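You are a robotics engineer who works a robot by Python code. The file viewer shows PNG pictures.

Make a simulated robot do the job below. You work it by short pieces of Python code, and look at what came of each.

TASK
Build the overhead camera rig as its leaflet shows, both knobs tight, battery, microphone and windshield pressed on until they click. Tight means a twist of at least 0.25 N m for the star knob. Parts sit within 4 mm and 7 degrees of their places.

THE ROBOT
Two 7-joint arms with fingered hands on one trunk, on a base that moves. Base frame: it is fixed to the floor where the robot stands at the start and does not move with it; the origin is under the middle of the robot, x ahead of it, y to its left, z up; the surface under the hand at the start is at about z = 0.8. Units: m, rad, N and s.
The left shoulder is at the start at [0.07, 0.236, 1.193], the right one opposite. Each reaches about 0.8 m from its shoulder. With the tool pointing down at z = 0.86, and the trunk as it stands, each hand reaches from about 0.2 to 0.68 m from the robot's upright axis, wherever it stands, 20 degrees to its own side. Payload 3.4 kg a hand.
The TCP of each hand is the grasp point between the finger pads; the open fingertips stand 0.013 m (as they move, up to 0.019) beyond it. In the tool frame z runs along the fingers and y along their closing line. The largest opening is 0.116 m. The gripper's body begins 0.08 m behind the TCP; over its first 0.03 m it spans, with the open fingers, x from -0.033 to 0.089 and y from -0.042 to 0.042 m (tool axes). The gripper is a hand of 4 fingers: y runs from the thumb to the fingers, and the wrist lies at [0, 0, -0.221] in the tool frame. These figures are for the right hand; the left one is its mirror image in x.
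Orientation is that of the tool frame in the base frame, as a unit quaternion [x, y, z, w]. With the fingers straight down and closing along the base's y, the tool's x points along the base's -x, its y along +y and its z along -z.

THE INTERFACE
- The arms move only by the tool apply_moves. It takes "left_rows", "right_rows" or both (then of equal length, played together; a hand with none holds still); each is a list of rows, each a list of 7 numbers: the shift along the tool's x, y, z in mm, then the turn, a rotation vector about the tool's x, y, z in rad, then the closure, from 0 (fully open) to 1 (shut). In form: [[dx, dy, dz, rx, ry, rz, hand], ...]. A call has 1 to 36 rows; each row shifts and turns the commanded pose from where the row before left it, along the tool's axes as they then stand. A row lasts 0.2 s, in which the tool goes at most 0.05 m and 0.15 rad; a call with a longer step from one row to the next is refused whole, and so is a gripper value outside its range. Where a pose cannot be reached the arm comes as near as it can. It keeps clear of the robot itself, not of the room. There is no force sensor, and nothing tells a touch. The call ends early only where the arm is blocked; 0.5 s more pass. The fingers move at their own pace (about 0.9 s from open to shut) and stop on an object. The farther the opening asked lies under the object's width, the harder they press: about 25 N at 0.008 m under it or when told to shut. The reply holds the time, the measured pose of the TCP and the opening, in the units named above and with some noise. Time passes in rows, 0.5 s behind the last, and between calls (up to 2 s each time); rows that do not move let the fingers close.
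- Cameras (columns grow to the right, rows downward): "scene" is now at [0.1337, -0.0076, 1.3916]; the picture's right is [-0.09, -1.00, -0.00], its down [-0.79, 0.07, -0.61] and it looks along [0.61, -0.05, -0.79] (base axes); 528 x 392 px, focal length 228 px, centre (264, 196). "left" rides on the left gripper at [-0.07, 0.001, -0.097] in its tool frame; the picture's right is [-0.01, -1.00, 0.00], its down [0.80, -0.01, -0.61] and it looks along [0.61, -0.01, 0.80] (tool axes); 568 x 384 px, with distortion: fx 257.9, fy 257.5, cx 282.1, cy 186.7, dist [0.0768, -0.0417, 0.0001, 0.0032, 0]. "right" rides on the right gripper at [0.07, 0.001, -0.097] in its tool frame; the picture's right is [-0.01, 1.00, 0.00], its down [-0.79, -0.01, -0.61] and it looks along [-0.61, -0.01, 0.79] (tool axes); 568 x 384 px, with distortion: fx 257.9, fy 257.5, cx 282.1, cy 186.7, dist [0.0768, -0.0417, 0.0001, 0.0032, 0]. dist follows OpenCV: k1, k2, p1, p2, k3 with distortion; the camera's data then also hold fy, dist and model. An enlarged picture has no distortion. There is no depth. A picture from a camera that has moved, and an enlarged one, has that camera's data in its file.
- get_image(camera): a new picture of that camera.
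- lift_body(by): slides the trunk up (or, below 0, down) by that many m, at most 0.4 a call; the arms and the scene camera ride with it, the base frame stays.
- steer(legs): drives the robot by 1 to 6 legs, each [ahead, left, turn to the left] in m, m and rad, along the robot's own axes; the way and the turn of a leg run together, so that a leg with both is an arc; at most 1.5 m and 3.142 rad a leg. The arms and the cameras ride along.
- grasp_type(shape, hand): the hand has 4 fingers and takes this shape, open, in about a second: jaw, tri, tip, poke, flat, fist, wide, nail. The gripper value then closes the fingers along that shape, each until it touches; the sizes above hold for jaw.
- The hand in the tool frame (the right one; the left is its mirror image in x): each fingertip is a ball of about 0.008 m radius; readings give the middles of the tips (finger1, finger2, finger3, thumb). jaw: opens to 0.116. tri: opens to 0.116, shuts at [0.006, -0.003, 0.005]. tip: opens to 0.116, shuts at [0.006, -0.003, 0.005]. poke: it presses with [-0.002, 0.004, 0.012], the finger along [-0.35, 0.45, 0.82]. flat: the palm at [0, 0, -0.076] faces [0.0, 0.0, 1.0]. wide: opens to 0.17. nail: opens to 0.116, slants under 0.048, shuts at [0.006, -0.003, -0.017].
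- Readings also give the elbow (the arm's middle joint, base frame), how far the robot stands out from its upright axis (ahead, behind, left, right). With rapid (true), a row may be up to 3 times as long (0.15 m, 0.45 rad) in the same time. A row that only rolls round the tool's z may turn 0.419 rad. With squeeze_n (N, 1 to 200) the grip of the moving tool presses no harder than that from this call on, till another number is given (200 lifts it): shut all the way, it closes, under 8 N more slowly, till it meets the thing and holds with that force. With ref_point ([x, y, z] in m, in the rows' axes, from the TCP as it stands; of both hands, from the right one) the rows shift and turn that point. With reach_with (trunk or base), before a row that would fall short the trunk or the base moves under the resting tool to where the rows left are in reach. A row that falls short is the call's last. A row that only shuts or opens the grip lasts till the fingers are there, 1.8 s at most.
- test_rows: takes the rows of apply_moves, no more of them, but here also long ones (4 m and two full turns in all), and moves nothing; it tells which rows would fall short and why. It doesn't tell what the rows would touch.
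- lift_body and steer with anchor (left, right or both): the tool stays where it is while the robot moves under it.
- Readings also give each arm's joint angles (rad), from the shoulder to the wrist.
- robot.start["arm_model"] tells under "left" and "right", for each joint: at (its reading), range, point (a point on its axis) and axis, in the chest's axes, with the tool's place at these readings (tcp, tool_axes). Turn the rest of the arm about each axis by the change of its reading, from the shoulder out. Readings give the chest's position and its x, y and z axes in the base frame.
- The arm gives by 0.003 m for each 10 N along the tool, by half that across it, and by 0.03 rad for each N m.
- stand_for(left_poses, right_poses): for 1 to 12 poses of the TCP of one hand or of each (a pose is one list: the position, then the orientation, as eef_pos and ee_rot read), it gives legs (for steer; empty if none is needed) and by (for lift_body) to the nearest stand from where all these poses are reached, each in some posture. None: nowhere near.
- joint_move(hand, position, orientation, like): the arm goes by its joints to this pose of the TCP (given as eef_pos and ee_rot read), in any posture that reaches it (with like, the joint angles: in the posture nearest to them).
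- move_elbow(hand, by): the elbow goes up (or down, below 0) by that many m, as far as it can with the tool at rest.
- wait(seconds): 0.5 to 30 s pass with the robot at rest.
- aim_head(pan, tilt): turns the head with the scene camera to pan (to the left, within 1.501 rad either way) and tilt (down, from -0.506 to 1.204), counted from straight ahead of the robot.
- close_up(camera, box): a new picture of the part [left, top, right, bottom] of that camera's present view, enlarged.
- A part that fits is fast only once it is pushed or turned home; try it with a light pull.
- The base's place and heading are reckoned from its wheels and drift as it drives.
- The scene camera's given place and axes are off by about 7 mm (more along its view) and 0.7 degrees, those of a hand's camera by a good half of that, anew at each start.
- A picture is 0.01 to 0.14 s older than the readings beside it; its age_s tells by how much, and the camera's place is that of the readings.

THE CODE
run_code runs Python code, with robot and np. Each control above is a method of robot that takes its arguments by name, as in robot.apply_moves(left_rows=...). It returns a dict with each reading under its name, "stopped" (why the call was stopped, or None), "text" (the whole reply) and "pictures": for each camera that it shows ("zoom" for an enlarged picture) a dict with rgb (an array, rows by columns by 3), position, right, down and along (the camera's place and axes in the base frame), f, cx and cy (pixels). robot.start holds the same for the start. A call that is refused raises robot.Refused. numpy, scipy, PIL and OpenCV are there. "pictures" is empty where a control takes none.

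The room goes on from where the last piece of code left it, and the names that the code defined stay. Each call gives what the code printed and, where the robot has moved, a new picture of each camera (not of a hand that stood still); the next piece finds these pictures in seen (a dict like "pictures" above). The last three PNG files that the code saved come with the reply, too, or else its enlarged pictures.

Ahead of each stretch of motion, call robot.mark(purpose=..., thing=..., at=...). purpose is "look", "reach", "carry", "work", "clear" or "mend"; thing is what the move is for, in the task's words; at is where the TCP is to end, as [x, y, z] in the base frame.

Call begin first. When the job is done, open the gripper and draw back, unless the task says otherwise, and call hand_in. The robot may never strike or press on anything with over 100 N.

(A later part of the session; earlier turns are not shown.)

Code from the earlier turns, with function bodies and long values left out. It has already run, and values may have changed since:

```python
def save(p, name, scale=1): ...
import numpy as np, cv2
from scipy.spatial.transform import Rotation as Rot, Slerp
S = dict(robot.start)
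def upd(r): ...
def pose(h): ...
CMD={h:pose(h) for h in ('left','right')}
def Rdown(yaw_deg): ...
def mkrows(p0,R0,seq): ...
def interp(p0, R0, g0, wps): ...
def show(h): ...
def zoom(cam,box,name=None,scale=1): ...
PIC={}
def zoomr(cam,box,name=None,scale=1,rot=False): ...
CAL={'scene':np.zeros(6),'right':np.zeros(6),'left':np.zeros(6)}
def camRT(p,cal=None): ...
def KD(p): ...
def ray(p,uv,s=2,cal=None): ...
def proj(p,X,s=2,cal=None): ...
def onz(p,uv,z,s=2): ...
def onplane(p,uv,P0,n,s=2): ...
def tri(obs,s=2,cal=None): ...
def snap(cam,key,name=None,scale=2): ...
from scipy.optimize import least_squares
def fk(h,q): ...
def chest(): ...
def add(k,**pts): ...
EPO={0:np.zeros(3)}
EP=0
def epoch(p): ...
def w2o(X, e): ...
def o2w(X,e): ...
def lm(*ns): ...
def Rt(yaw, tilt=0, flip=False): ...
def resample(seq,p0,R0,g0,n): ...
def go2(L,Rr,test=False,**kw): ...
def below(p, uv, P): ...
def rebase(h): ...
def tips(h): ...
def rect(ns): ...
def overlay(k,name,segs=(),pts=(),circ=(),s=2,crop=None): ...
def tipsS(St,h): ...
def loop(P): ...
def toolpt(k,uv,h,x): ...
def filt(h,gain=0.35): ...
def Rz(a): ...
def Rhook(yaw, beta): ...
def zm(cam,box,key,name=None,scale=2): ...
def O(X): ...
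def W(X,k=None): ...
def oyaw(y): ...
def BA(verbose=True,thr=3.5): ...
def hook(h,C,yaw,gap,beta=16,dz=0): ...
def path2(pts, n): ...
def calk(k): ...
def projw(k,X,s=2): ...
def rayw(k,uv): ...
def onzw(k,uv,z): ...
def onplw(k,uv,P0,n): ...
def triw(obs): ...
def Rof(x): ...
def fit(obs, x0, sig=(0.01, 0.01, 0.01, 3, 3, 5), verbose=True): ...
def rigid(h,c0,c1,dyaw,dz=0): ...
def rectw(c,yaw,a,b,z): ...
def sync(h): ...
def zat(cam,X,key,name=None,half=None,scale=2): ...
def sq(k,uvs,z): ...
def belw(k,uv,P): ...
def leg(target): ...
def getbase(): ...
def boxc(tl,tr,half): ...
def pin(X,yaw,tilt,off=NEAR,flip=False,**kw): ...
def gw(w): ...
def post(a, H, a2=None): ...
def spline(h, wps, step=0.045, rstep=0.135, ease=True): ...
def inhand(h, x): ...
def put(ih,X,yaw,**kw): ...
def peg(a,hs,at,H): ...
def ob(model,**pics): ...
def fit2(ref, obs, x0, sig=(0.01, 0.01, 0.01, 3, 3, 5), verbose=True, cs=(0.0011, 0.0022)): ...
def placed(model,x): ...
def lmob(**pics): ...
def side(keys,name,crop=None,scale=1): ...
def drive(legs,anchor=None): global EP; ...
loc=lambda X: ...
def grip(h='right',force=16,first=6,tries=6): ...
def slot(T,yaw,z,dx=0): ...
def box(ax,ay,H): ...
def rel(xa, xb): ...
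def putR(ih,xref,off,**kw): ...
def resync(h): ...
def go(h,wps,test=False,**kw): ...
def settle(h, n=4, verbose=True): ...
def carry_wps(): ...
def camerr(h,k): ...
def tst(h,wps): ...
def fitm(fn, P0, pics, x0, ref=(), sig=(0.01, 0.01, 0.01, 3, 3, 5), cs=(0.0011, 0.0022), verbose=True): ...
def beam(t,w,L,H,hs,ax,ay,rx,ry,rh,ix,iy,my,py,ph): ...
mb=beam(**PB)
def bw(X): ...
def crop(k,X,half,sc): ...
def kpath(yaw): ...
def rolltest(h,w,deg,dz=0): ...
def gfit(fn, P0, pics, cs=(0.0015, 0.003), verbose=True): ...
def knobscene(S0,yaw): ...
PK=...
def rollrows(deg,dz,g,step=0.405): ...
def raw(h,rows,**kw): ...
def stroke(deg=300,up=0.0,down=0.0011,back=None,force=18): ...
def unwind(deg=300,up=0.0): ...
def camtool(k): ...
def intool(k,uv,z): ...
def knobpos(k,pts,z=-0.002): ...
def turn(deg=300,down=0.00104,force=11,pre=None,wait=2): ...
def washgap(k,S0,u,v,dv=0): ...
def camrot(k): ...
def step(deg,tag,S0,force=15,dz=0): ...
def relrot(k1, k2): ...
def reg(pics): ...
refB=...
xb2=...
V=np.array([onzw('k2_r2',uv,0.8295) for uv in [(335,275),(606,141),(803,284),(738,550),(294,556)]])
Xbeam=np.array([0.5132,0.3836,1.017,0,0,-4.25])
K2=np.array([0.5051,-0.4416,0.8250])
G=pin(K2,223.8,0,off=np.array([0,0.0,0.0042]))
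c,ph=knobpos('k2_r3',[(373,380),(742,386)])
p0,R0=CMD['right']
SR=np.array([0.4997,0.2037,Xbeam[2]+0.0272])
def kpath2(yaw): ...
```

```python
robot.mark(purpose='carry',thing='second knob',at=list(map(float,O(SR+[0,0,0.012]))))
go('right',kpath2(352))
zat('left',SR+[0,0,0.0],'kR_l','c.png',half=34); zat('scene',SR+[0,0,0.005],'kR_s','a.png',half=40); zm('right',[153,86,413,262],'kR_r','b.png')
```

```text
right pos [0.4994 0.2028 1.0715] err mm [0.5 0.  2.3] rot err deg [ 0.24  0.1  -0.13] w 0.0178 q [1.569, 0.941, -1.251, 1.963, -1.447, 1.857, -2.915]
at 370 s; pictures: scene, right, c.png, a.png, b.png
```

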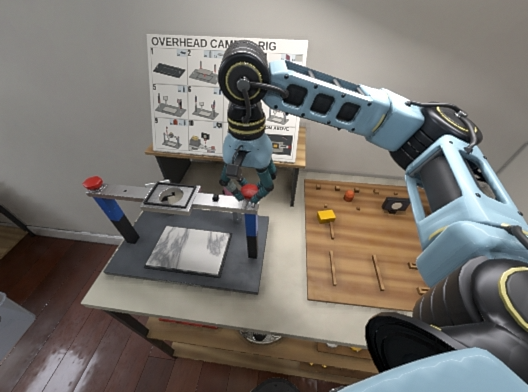

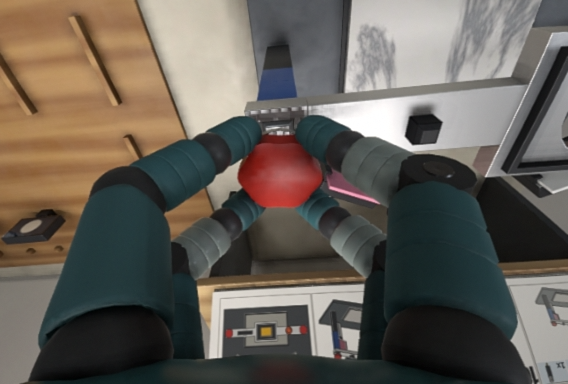

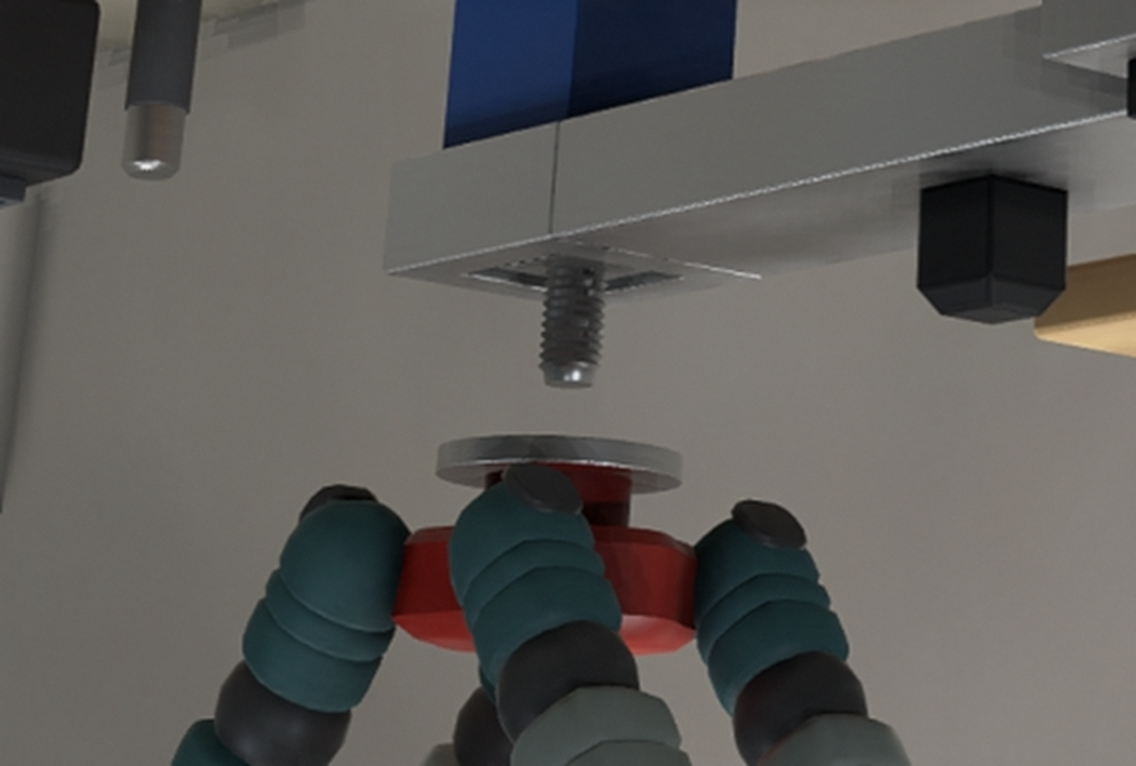

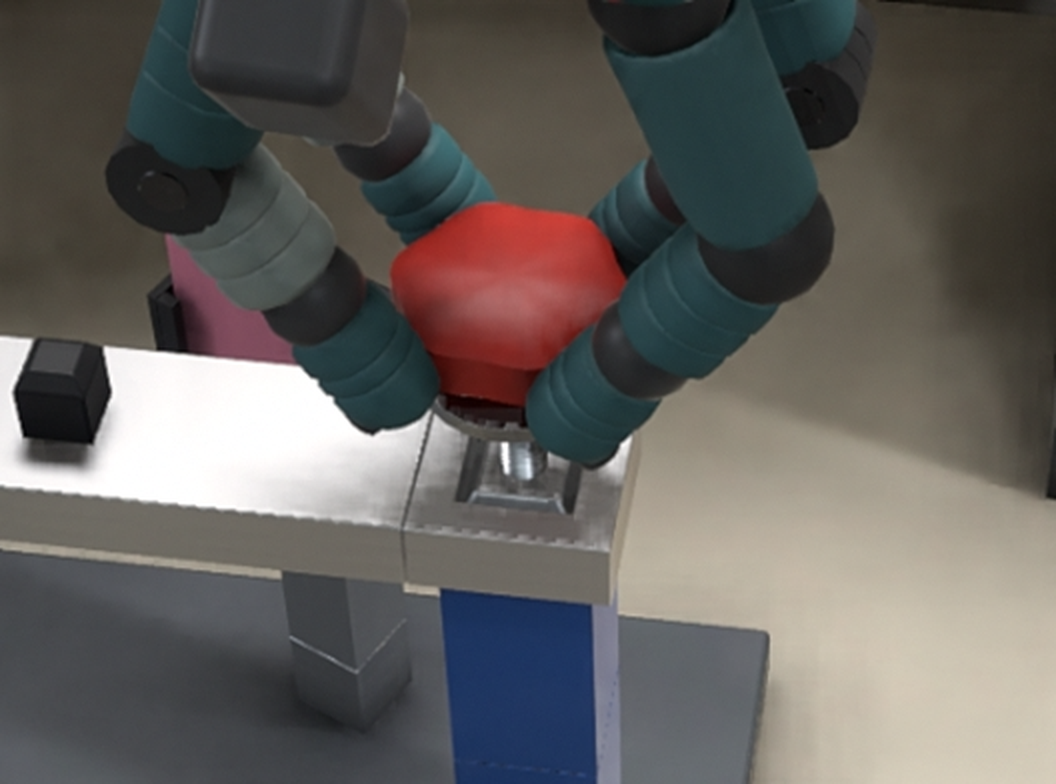

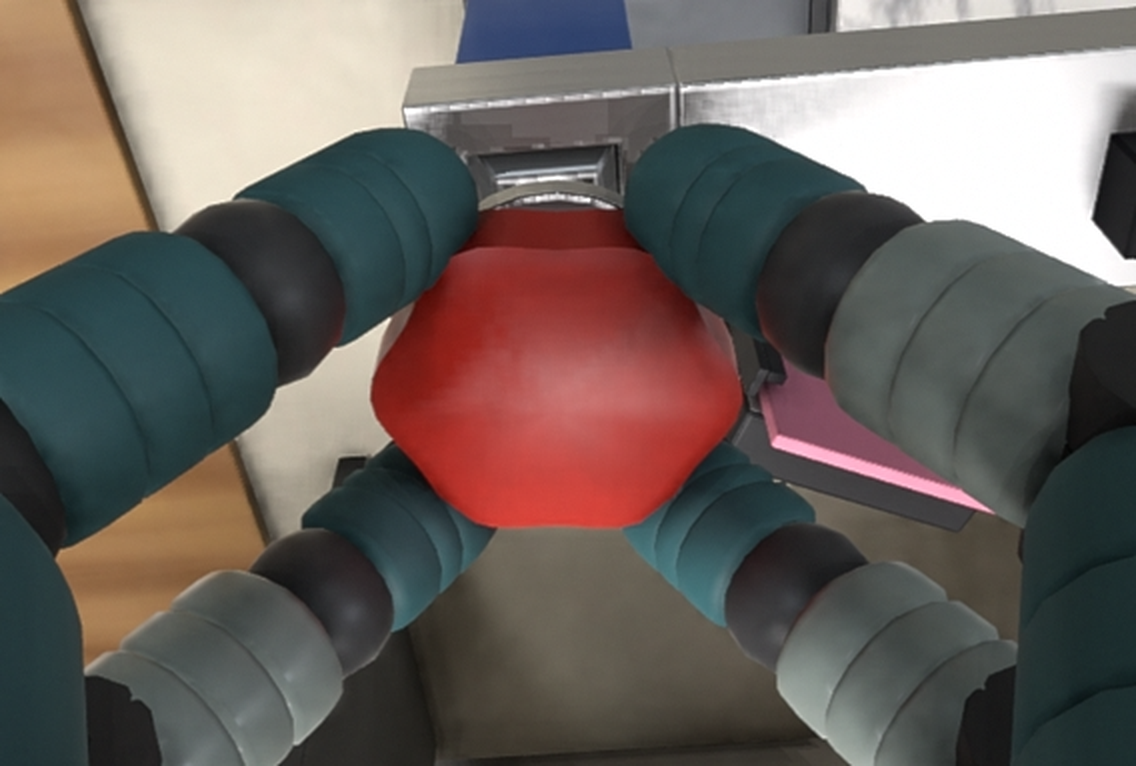

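```python
PK3=dict(PK); PK3.update(kz=(.008,.003),H=(.0205,.0003),Rw=(.0148,.0001),Rh=(.0088,.0002),Rs=(.0038,.0001))
P=gfit(knobscene(SR,352),PK3,dict(
 kR_l=dict(eRFb=(393,161),eRF=(385,272),sRFb=(558,122),sRF=(552,236),sRB=(760,278),hRFR=(469,275),hRBL=(682,277),stop=(569,381),stud=[(542,320),(604,320)],wash=[(560,435),(480,438),(640,443)],washc=[(437,462),(683,468)],hub=[(631,505)]),
 kR_s=dict(eRF=(611,549),eRFb=(608,603),sRF=(402,530),sRFb=(406,584),hRFL=(455,501),hRFR=(574,514),stud=[(498,458),(547,461)],wash=[(447,423),(480,437),(520,442)],lobeP=(391,272),valley=(485,359)),
 kR_r=dict(eRF=(402,107),eRFb=(414,68),sRF=(677,88),sRFb=(670,48),hRFL=(621,145),lobeM=(371,395),lobeP=(742,397),wash=[(555,181),(505,190),(600,186)],valley=(555,249))))
print(camerr('right','kR_r')*1000)
```

```text
{'kx': (-0.8, 0.2), 'ky': (0.7, 0.3), 'kz': (8.7, 0.3), 'ta': (0.58, 0.59), 'tb': (0.33, 0.58), 'kyaw': (-0.22, 0.45), 'sx': (0.5, 0.2), 'sy': (0.4, 0.2), 'sz': (-0.7, 0.2), 'H': (19.8, 0.2), 'Rw': (14.8, 0.1), 'Rh': (8.9, 0.2), 'Rs': (3.8, 0.1)}
  rms 2.0 big [(('kR_l', 'hRFR'), [-8.0, -1.0]), (('kR_l', 'hRBL'), [4.0, -0.0]), (('kR_s', 'sRFb'), [4.0, -1.0]), (('kR_s', 'lobeP'), [1.0, -5.0]), (('kR_r', 'lobeM'), [-1.0, 4.0])]
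[-1.1419  0.6506  2.6   ]
at 370 s; pictures: none, as the robot has not moved
```

```python
p0,R0=CMD['right']
go('right',[dict(p=p0+[0.0008,-0.0007,-0.006],n=1),dict(p=p0+[0.0008,-0.0007,-0.0178],n=4)])
zat('left',SR+[0,0,0.0],'kR_l2','a.png',half=34); print(camerr('right','kR_r')*0, S['right_fingertips'])
zm('right',[153,86,413,262],'kR_r2','b.png'); print(camerr('right','kR_r2')*1000)
```

```text
right pos [0.4988 0.2017 1.0546] err mm [-0.9 -0.4  3.2] rot err deg [ 0.35  0.09 -0.02] w 0.0182 q [1.534, 0.96, -1.267, 1.983, -1.48, 1.822, -2.922]
[-0.  0.  0.] [[0.0195, 0.0146, 0.0039], [-0.0188, 0.0145, 0.0045], [-0.0196, -0.0138, 0.0041], [0.0195, -0.0144, 0.0034]]
[-0.3419 -1.0494  2.6   ]
at 372 s; pictures: scene, right, a.png, b.png
```

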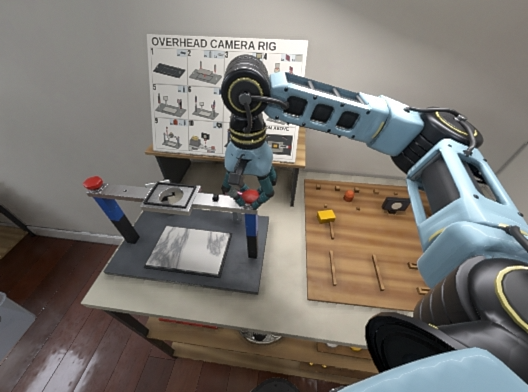

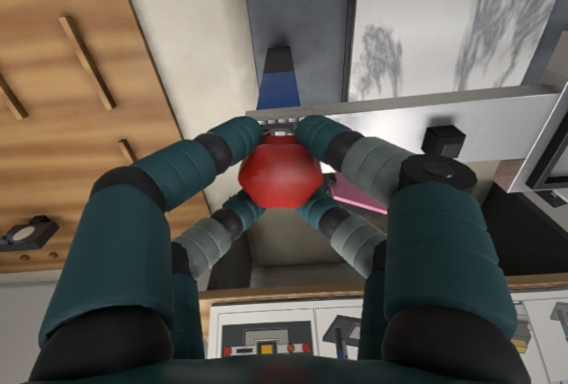

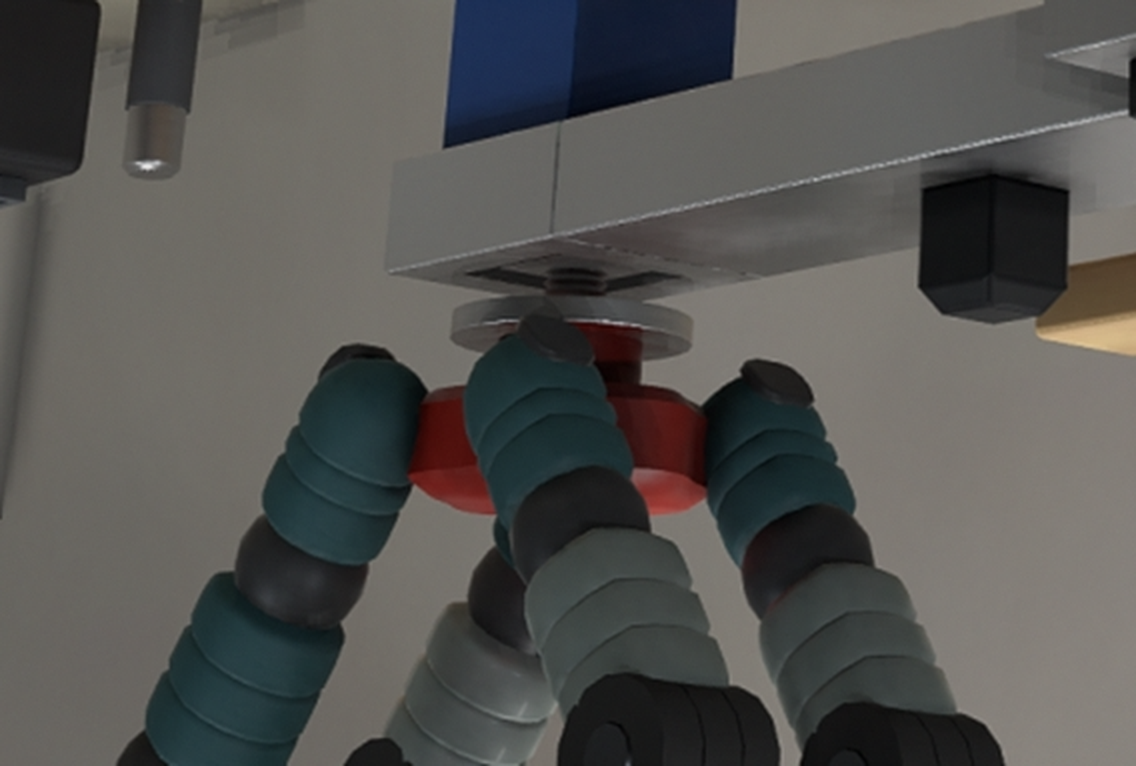

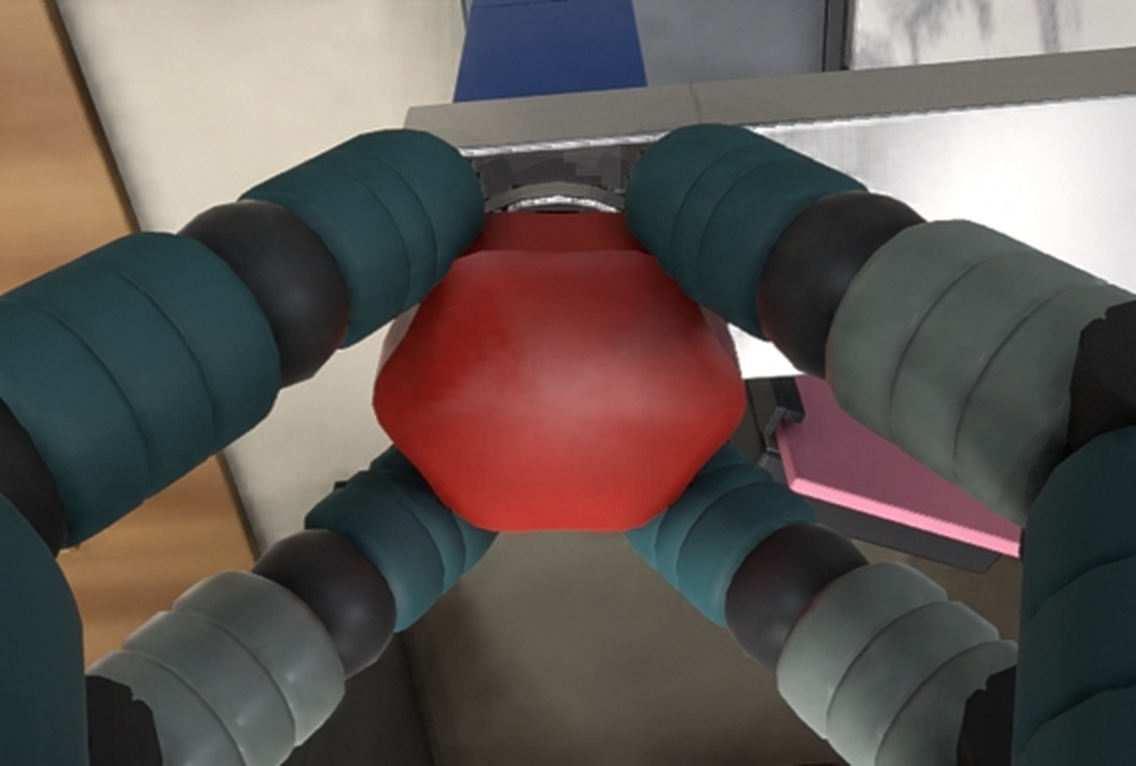

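```python
robot.mark(purpose='work',thing='second knob',at=list(map(float,O(SR+[0,0,0.005]))))
raw('right',rollrows(325,0.0011,1.0,step=0.41),squeeze_n=12)
zat('left',SR+[0,0,0.0],'kR_l3','a.png',half=34); zm('right',[153,86,413,262],'kR_r3','b.png'); print(camerr('right','kR_r3')*1000, S['right_fingertips'])
```

```text
right pos [0.5001 0.2024 1.0542] err mm [0.4 0.3 3.9] rot err deg [0.14 0.39 0.43] w 0.019 q [1.707, 0.972, -1.449, 1.972, -1.403, 1.751, 2.73]
[1.1645 1.1104 4.    ] [[0.0192, 0.0143, 0.0039], [-0.0189, 0.0142, 0.003], [-0.0193, -0.0133, 0.0029], [0.0193, -0.0154, 0.0033]]
at 376 s; pictures: scene, right, a.png, b.png
```

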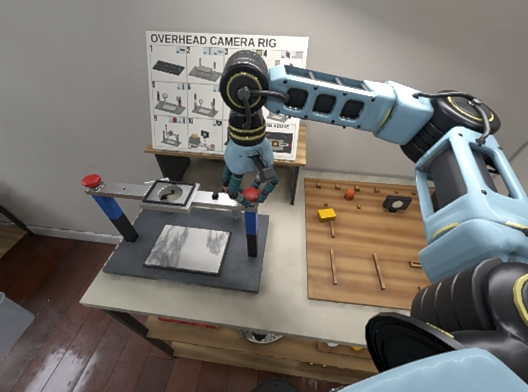

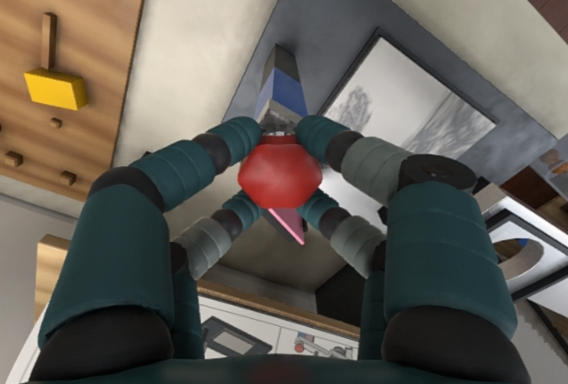

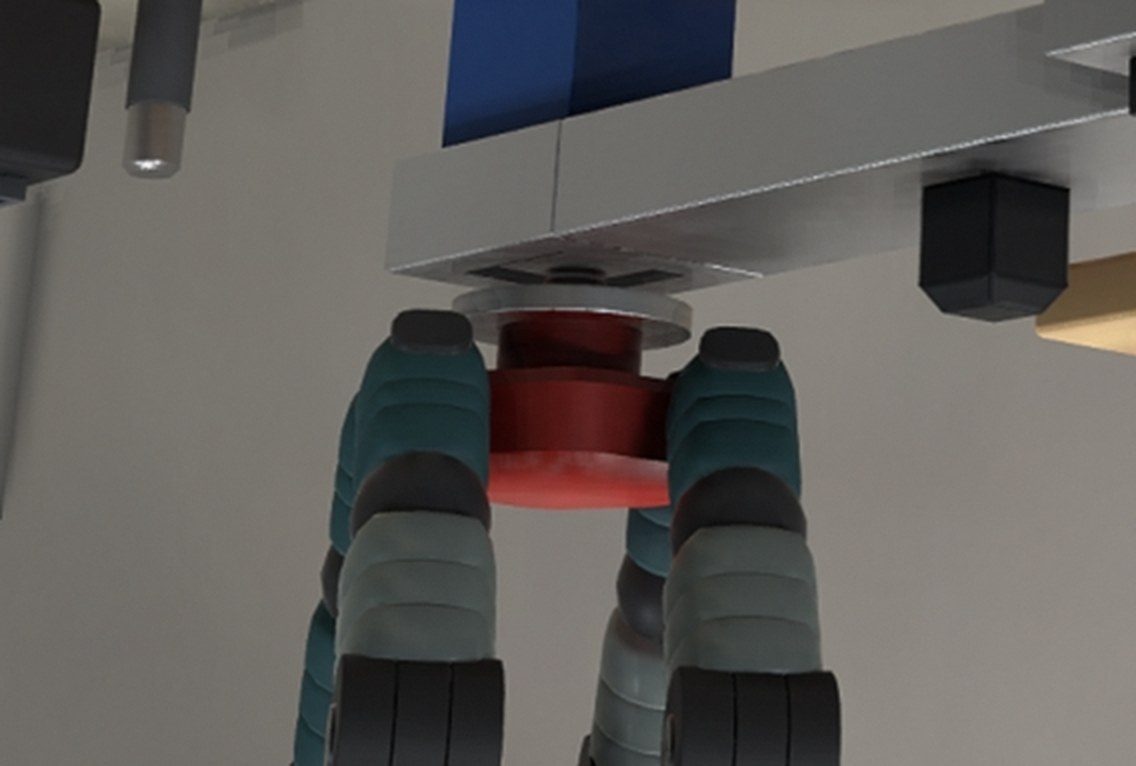

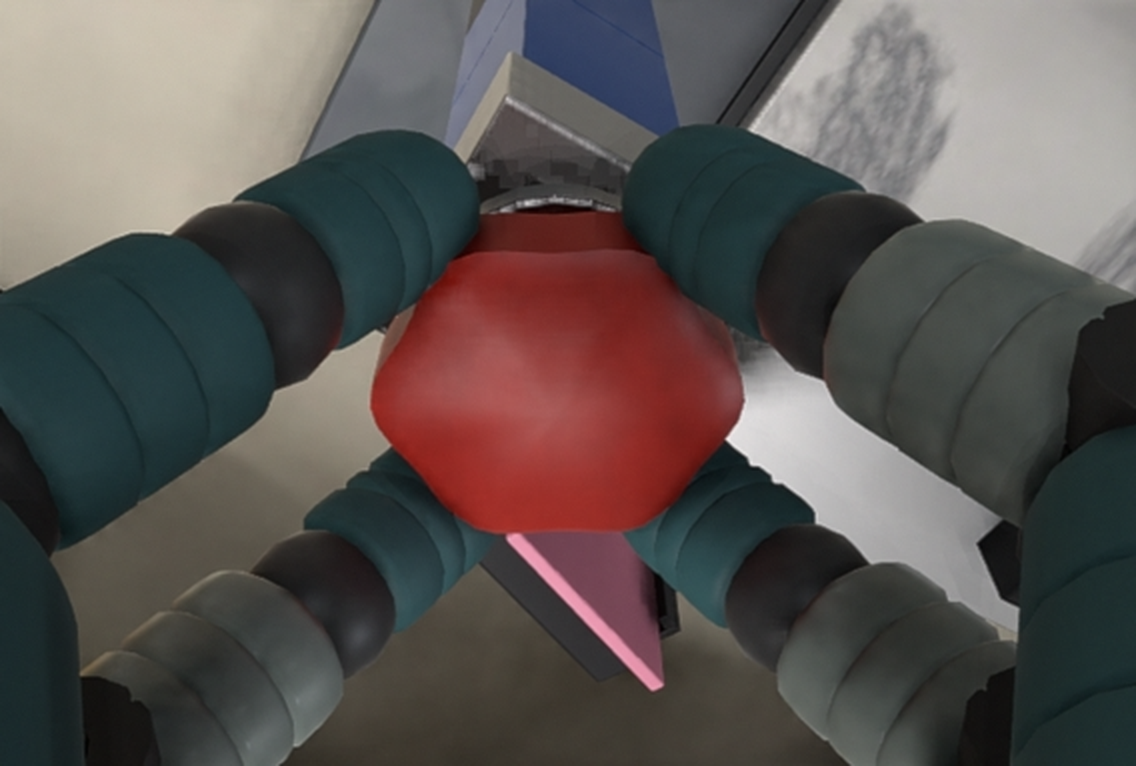

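```python
stroke(up=0.001,force=11,down=0.00104)
zat('left',SR+[0,0,0.0],'kR_l4','a.png',half=34); zm('right',[153,86,413,262],'kR_r4','b.png'); print(camerr('right','kR_r4')*1000, S['right_fingertips'])
```

```text
right pos [0.499  0.2033 1.051 ] err mm [-0.7  1.2  0.7] rot err deg [ 0.11  0.03 -0.04] w 0.0166 q [1.688, 0.976, -1.435, 1.984, -1.417, 1.752, 2.742]
[-0.4355  0.4104  0.84  ] [[0.019, 0.0151, 0.0039], [-0.0185, 0.0158, 0.0039], [-0.0191, -0.0144, 0.0042], [0.0191, -0.0135, 0.0043]]
at 384 s; pictures: scene, a.png, b.png
```

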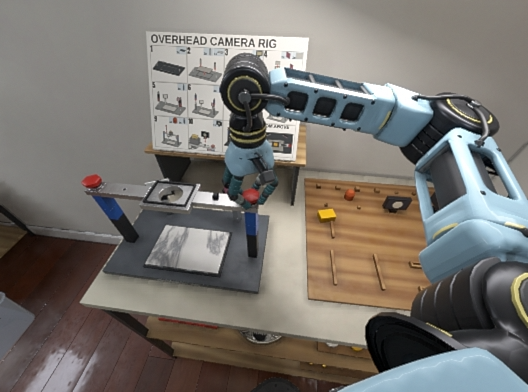

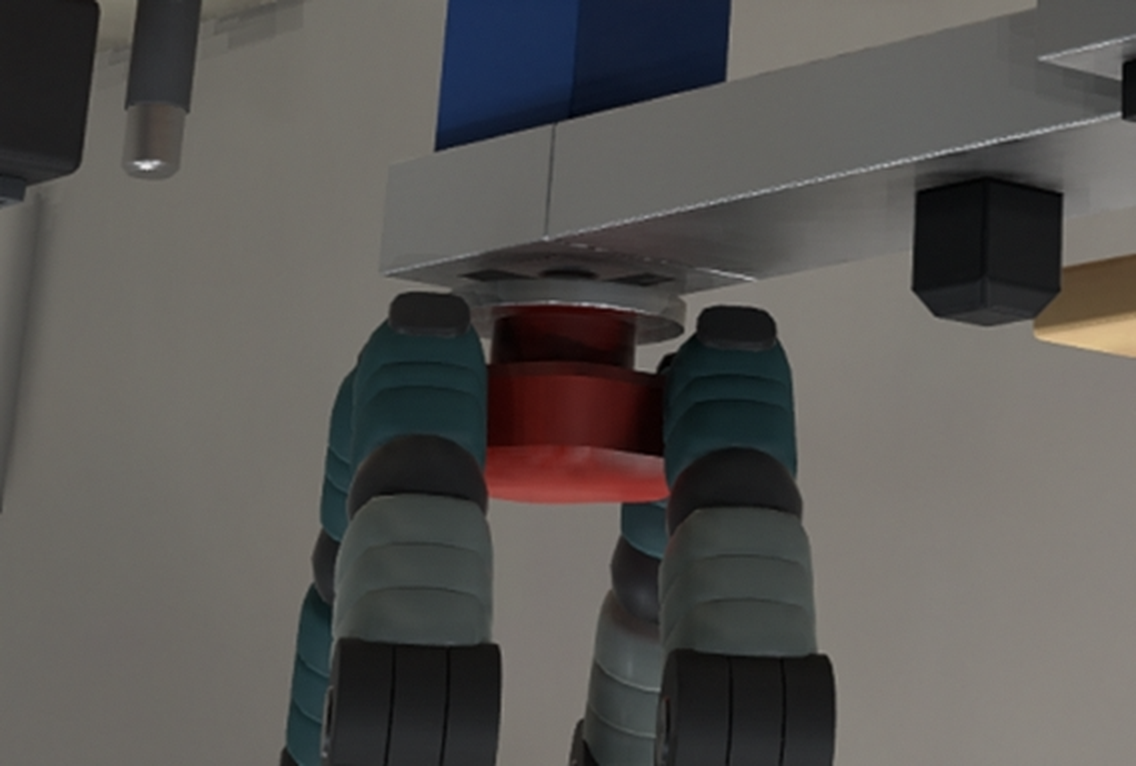

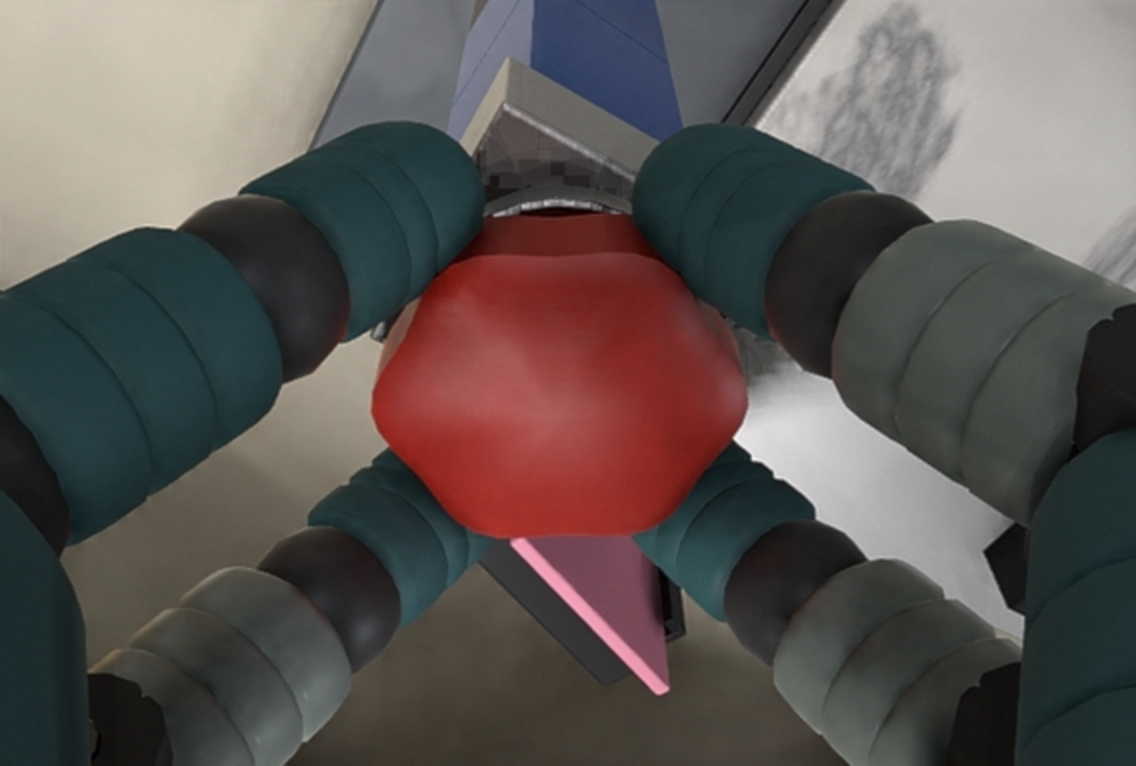

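```python
stroke(up=0.0008,force=11,down=0.00104)
ft=np.array(S['right_fingertips']); print(ft)
if np.abs(ft[:,1]).min()>0.0115 and np.degrees(Rot.from_matrix(pose('right')[1]@CMD['right'][1].T).as_rotvec())[2]<0.6:
    stroke(up=0.0005,force=11,down=0.00104)
zat('left',SR+[0,0,-0.008],'kR_l5','a.png',half=22); zm('right',[153,86,413,262],'kR_r5','b.png'); print(camerr('right','kR_r5')*1000, S['right_fingertips'])
```

```text
right pos [0.499  0.2033 1.0513] err mm [-0.7  1.2  1.3] rot err deg [0.22 0.05 0.18] w 0.016 q [1.667, 0.976, -1.414, 1.984, -1.426, 1.759, 2.742]
[[ 0.019   0.0151  0.0039]
 [-0.0185  0.0158  0.0039]
 [-0.0191 -0.0144  0.0042]
 [ 0.0191 -0.0135  0.0043]]
right pos [0.4992 0.2027 1.0501] err mm [-0.5  0.6  0.6] rot err deg [ 0.25 -0.06 -0.04] w 0.0177 q [1.691, 0.974, -1.433, 1.981, -1.415, 1.756, 2.744]
[-0.1355  0.5104  1.32  ] [[0.019, 0.0151, 0.0039], [-0.0185, 0.0139, 0.003], [-0.0196, -0.0142, 0.0038], [0.0192, -0.0158, 0.0045]]
at 401 s; pictures: scene, a.png, b.png
```

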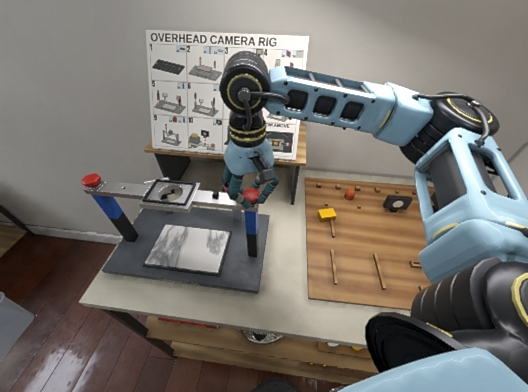

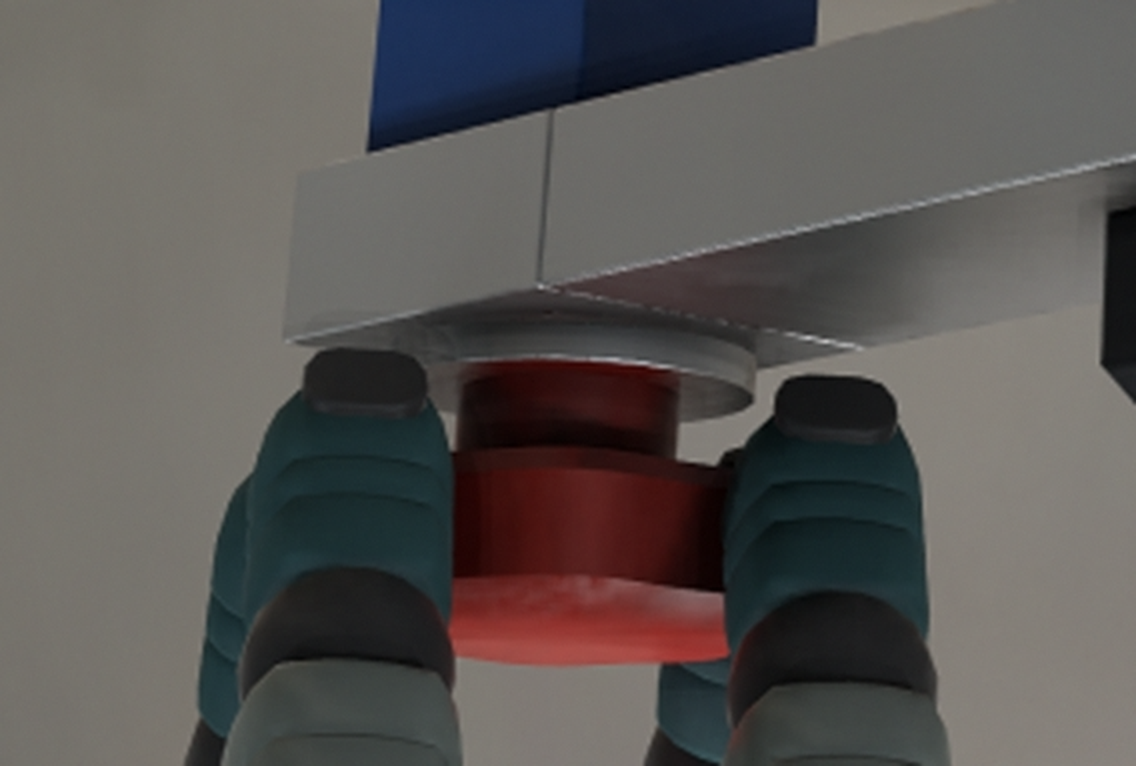

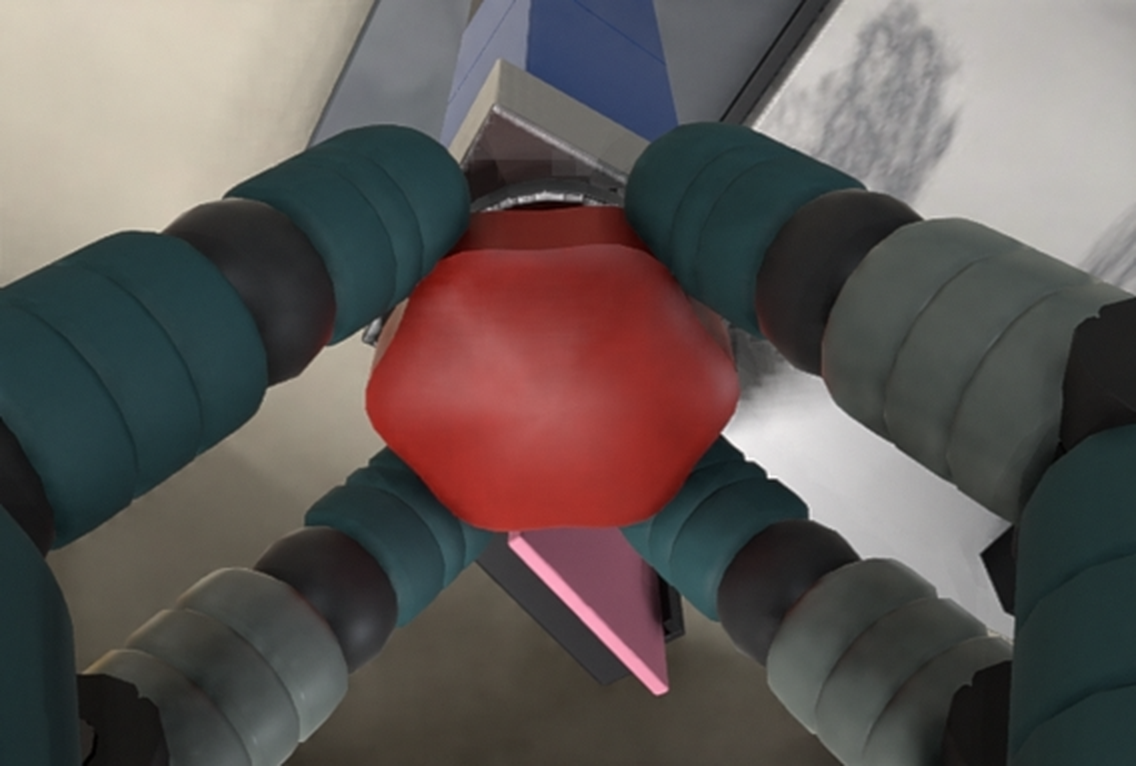

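```python
go_=gw(0.036)
raw('right',[[0,0,0,0,0,0,go_]]+rollrows(-301,-0.0002,go_)+[[0,0,0,0,0,0,1.0]]*2+rollrows(225,0.0007,1.0),squeeze_n=12)
zat('left',SR+[0,0,-0.008],'kR_l6','a.png',half=22); zm('right',[153,86,413,262],'kR_r6','b.png'); print(camerr('right','kR_r6')*1000,camrot('kR_r6'),S['right_fingertips'])
```

```text
right pos [0.4994 0.2008 1.0483] err mm [-0.3 -1.3 -0.7] rot err deg [ 0.16  0.02 -0.05] w 0.0175 q [1.665, 0.974, -1.408, 1.981, -1.424, 1.765, 1.417]
[ 0.6052  0.9397 -0.38  ] [-0.18  0.02  0.23] [[0.0191, 0.0163, 0.0038], [-0.0189, 0.0157, 0.0039], [-0.0191, -0.0136, 0.0046], [0.0187, -0.0141, 0.0042]]
at 408 s; pictures: scene, right, a.png, b.png
```

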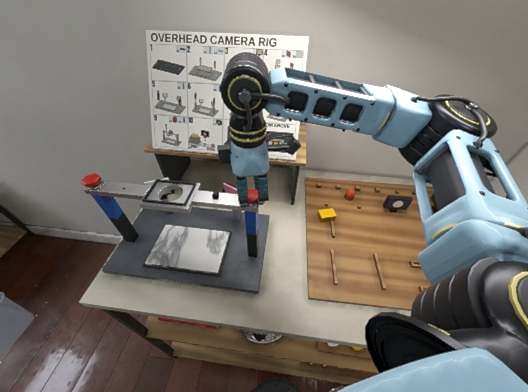

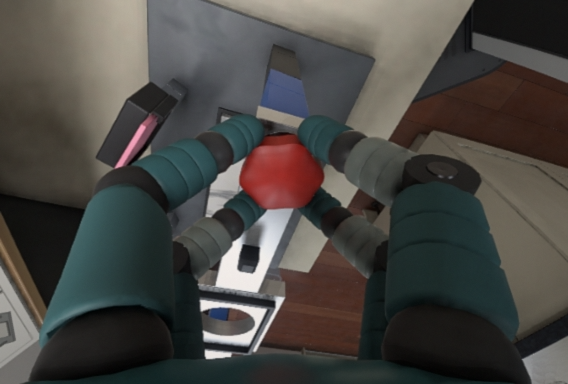

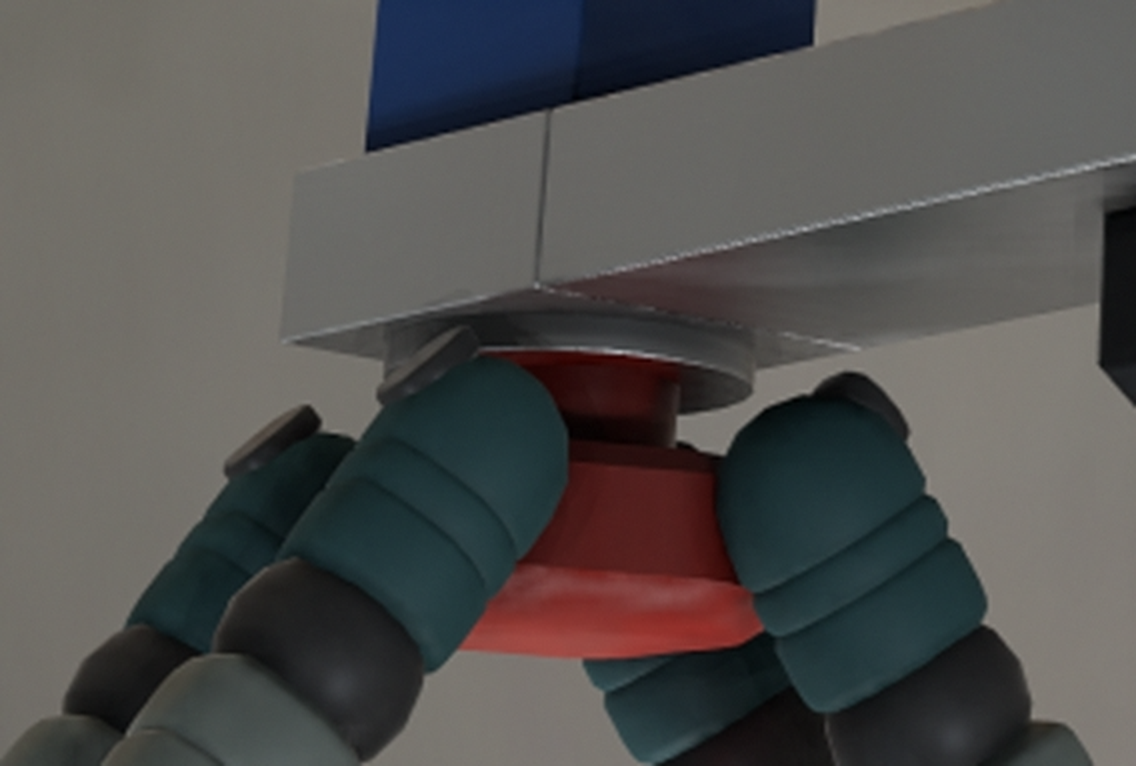

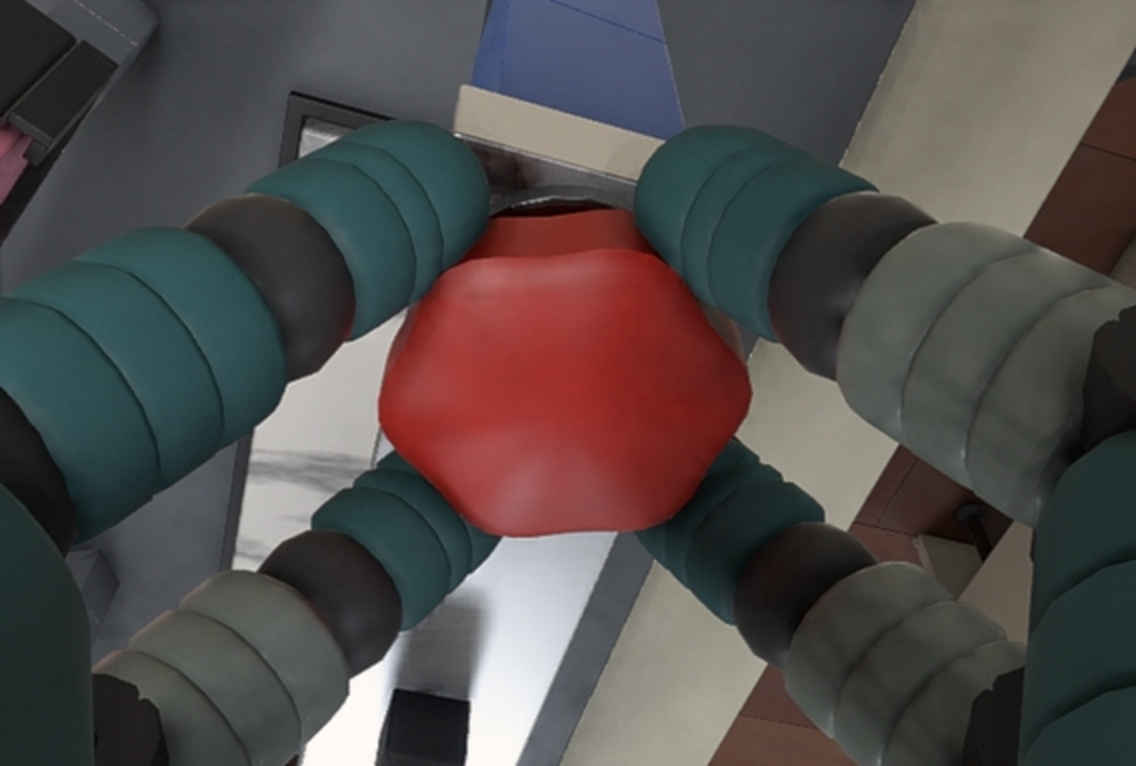

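```python
step(40,'k20',SR+[0,0,0.004],force=16)
```

```text
right pos [0.4994 0.2007 1.048 ] err mm [-0.3 -1.4 -1. ] rot err deg [ 0.06 -0.1   0.29] w 0.0162 q [1.669, 0.972, -1.414, 1.979, -1.426, 1.763, 2.108]
[1.4059 0.8274 0.12  ] [-0.13  0.22  0.47] [[0.0183, 0.0139, 0.003], [-0.0187, 0.0158, 0.004], [-0.0189, -0.0133, 0.0037], [0.0203, -0.0124, 0.0025]]
at 410 s; pictures: scene, right, c.png, b.png
```

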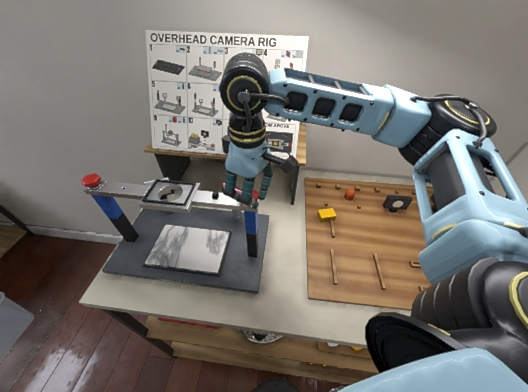

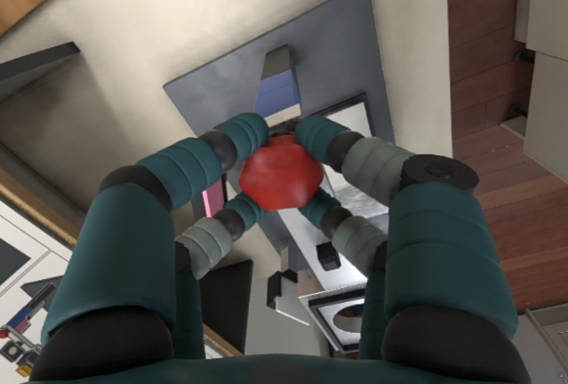

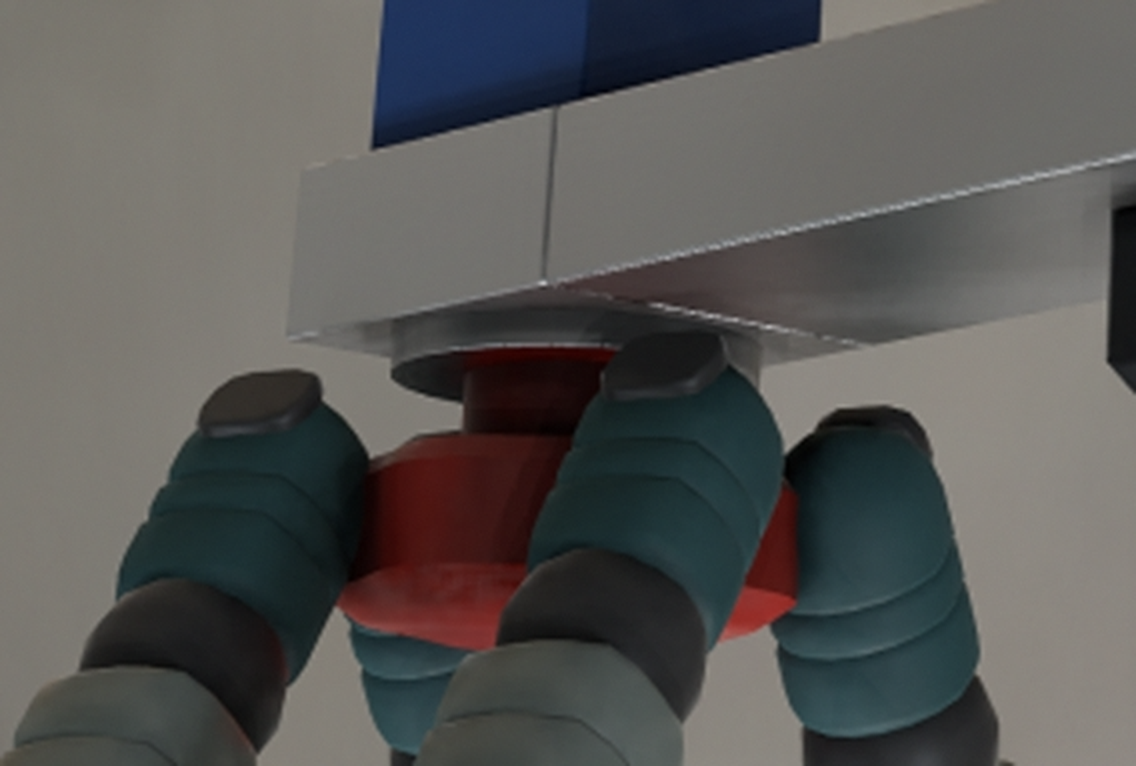

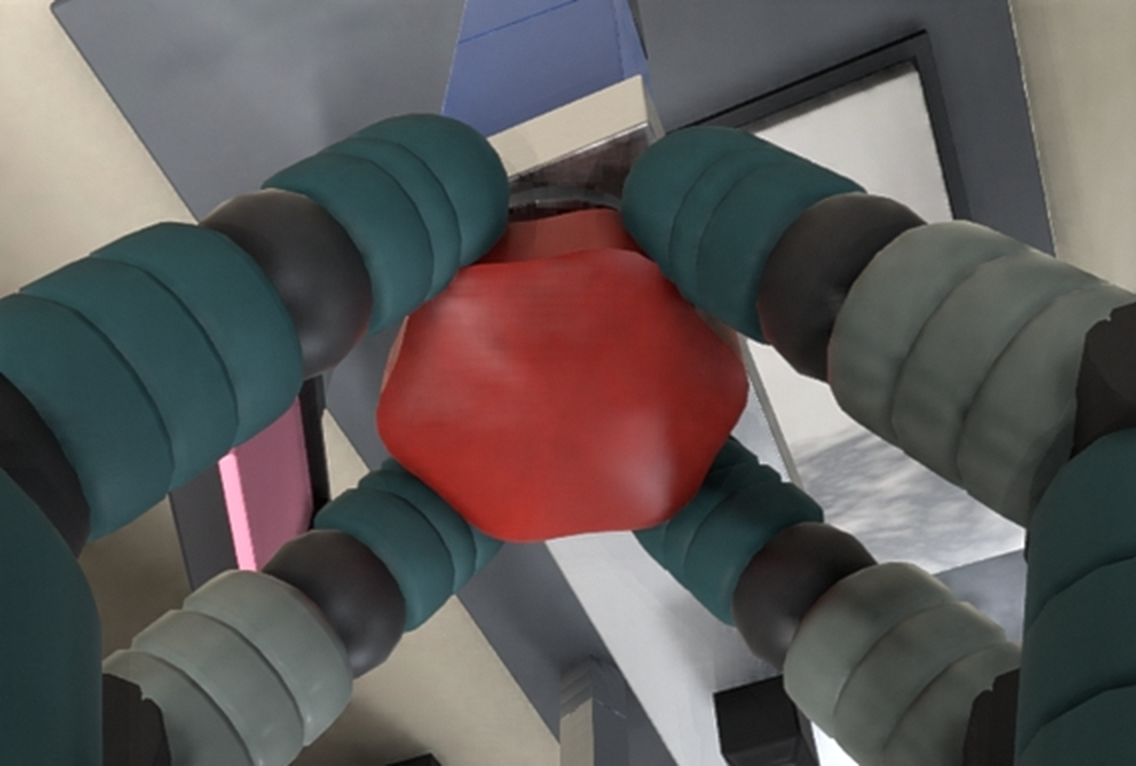

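```python
step(20,'k21',SR+[0,0,0.004],force=17)
```

```text
right pos [0.4991 0.2006 1.0478] err mm [-0.6 -1.5 -1.2] rot err deg [ 0.15 -0.07  0.64] w 0.0164 q [1.67, 0.974, -1.415, 1.983, -1.424, 1.761, 2.452]
[ 1.0183 -1.5009  0.72  ] [-0.04  0.25  0.82] [[0.0183, 0.0139, 0.003], [-0.0187, 0.0158, 0.004], [-0.0189, -0.0133, 0.0037], [0.0198, -0.0107, 0.0031]]
at 411 s; pictures: scene, right, c.png, b.png
```

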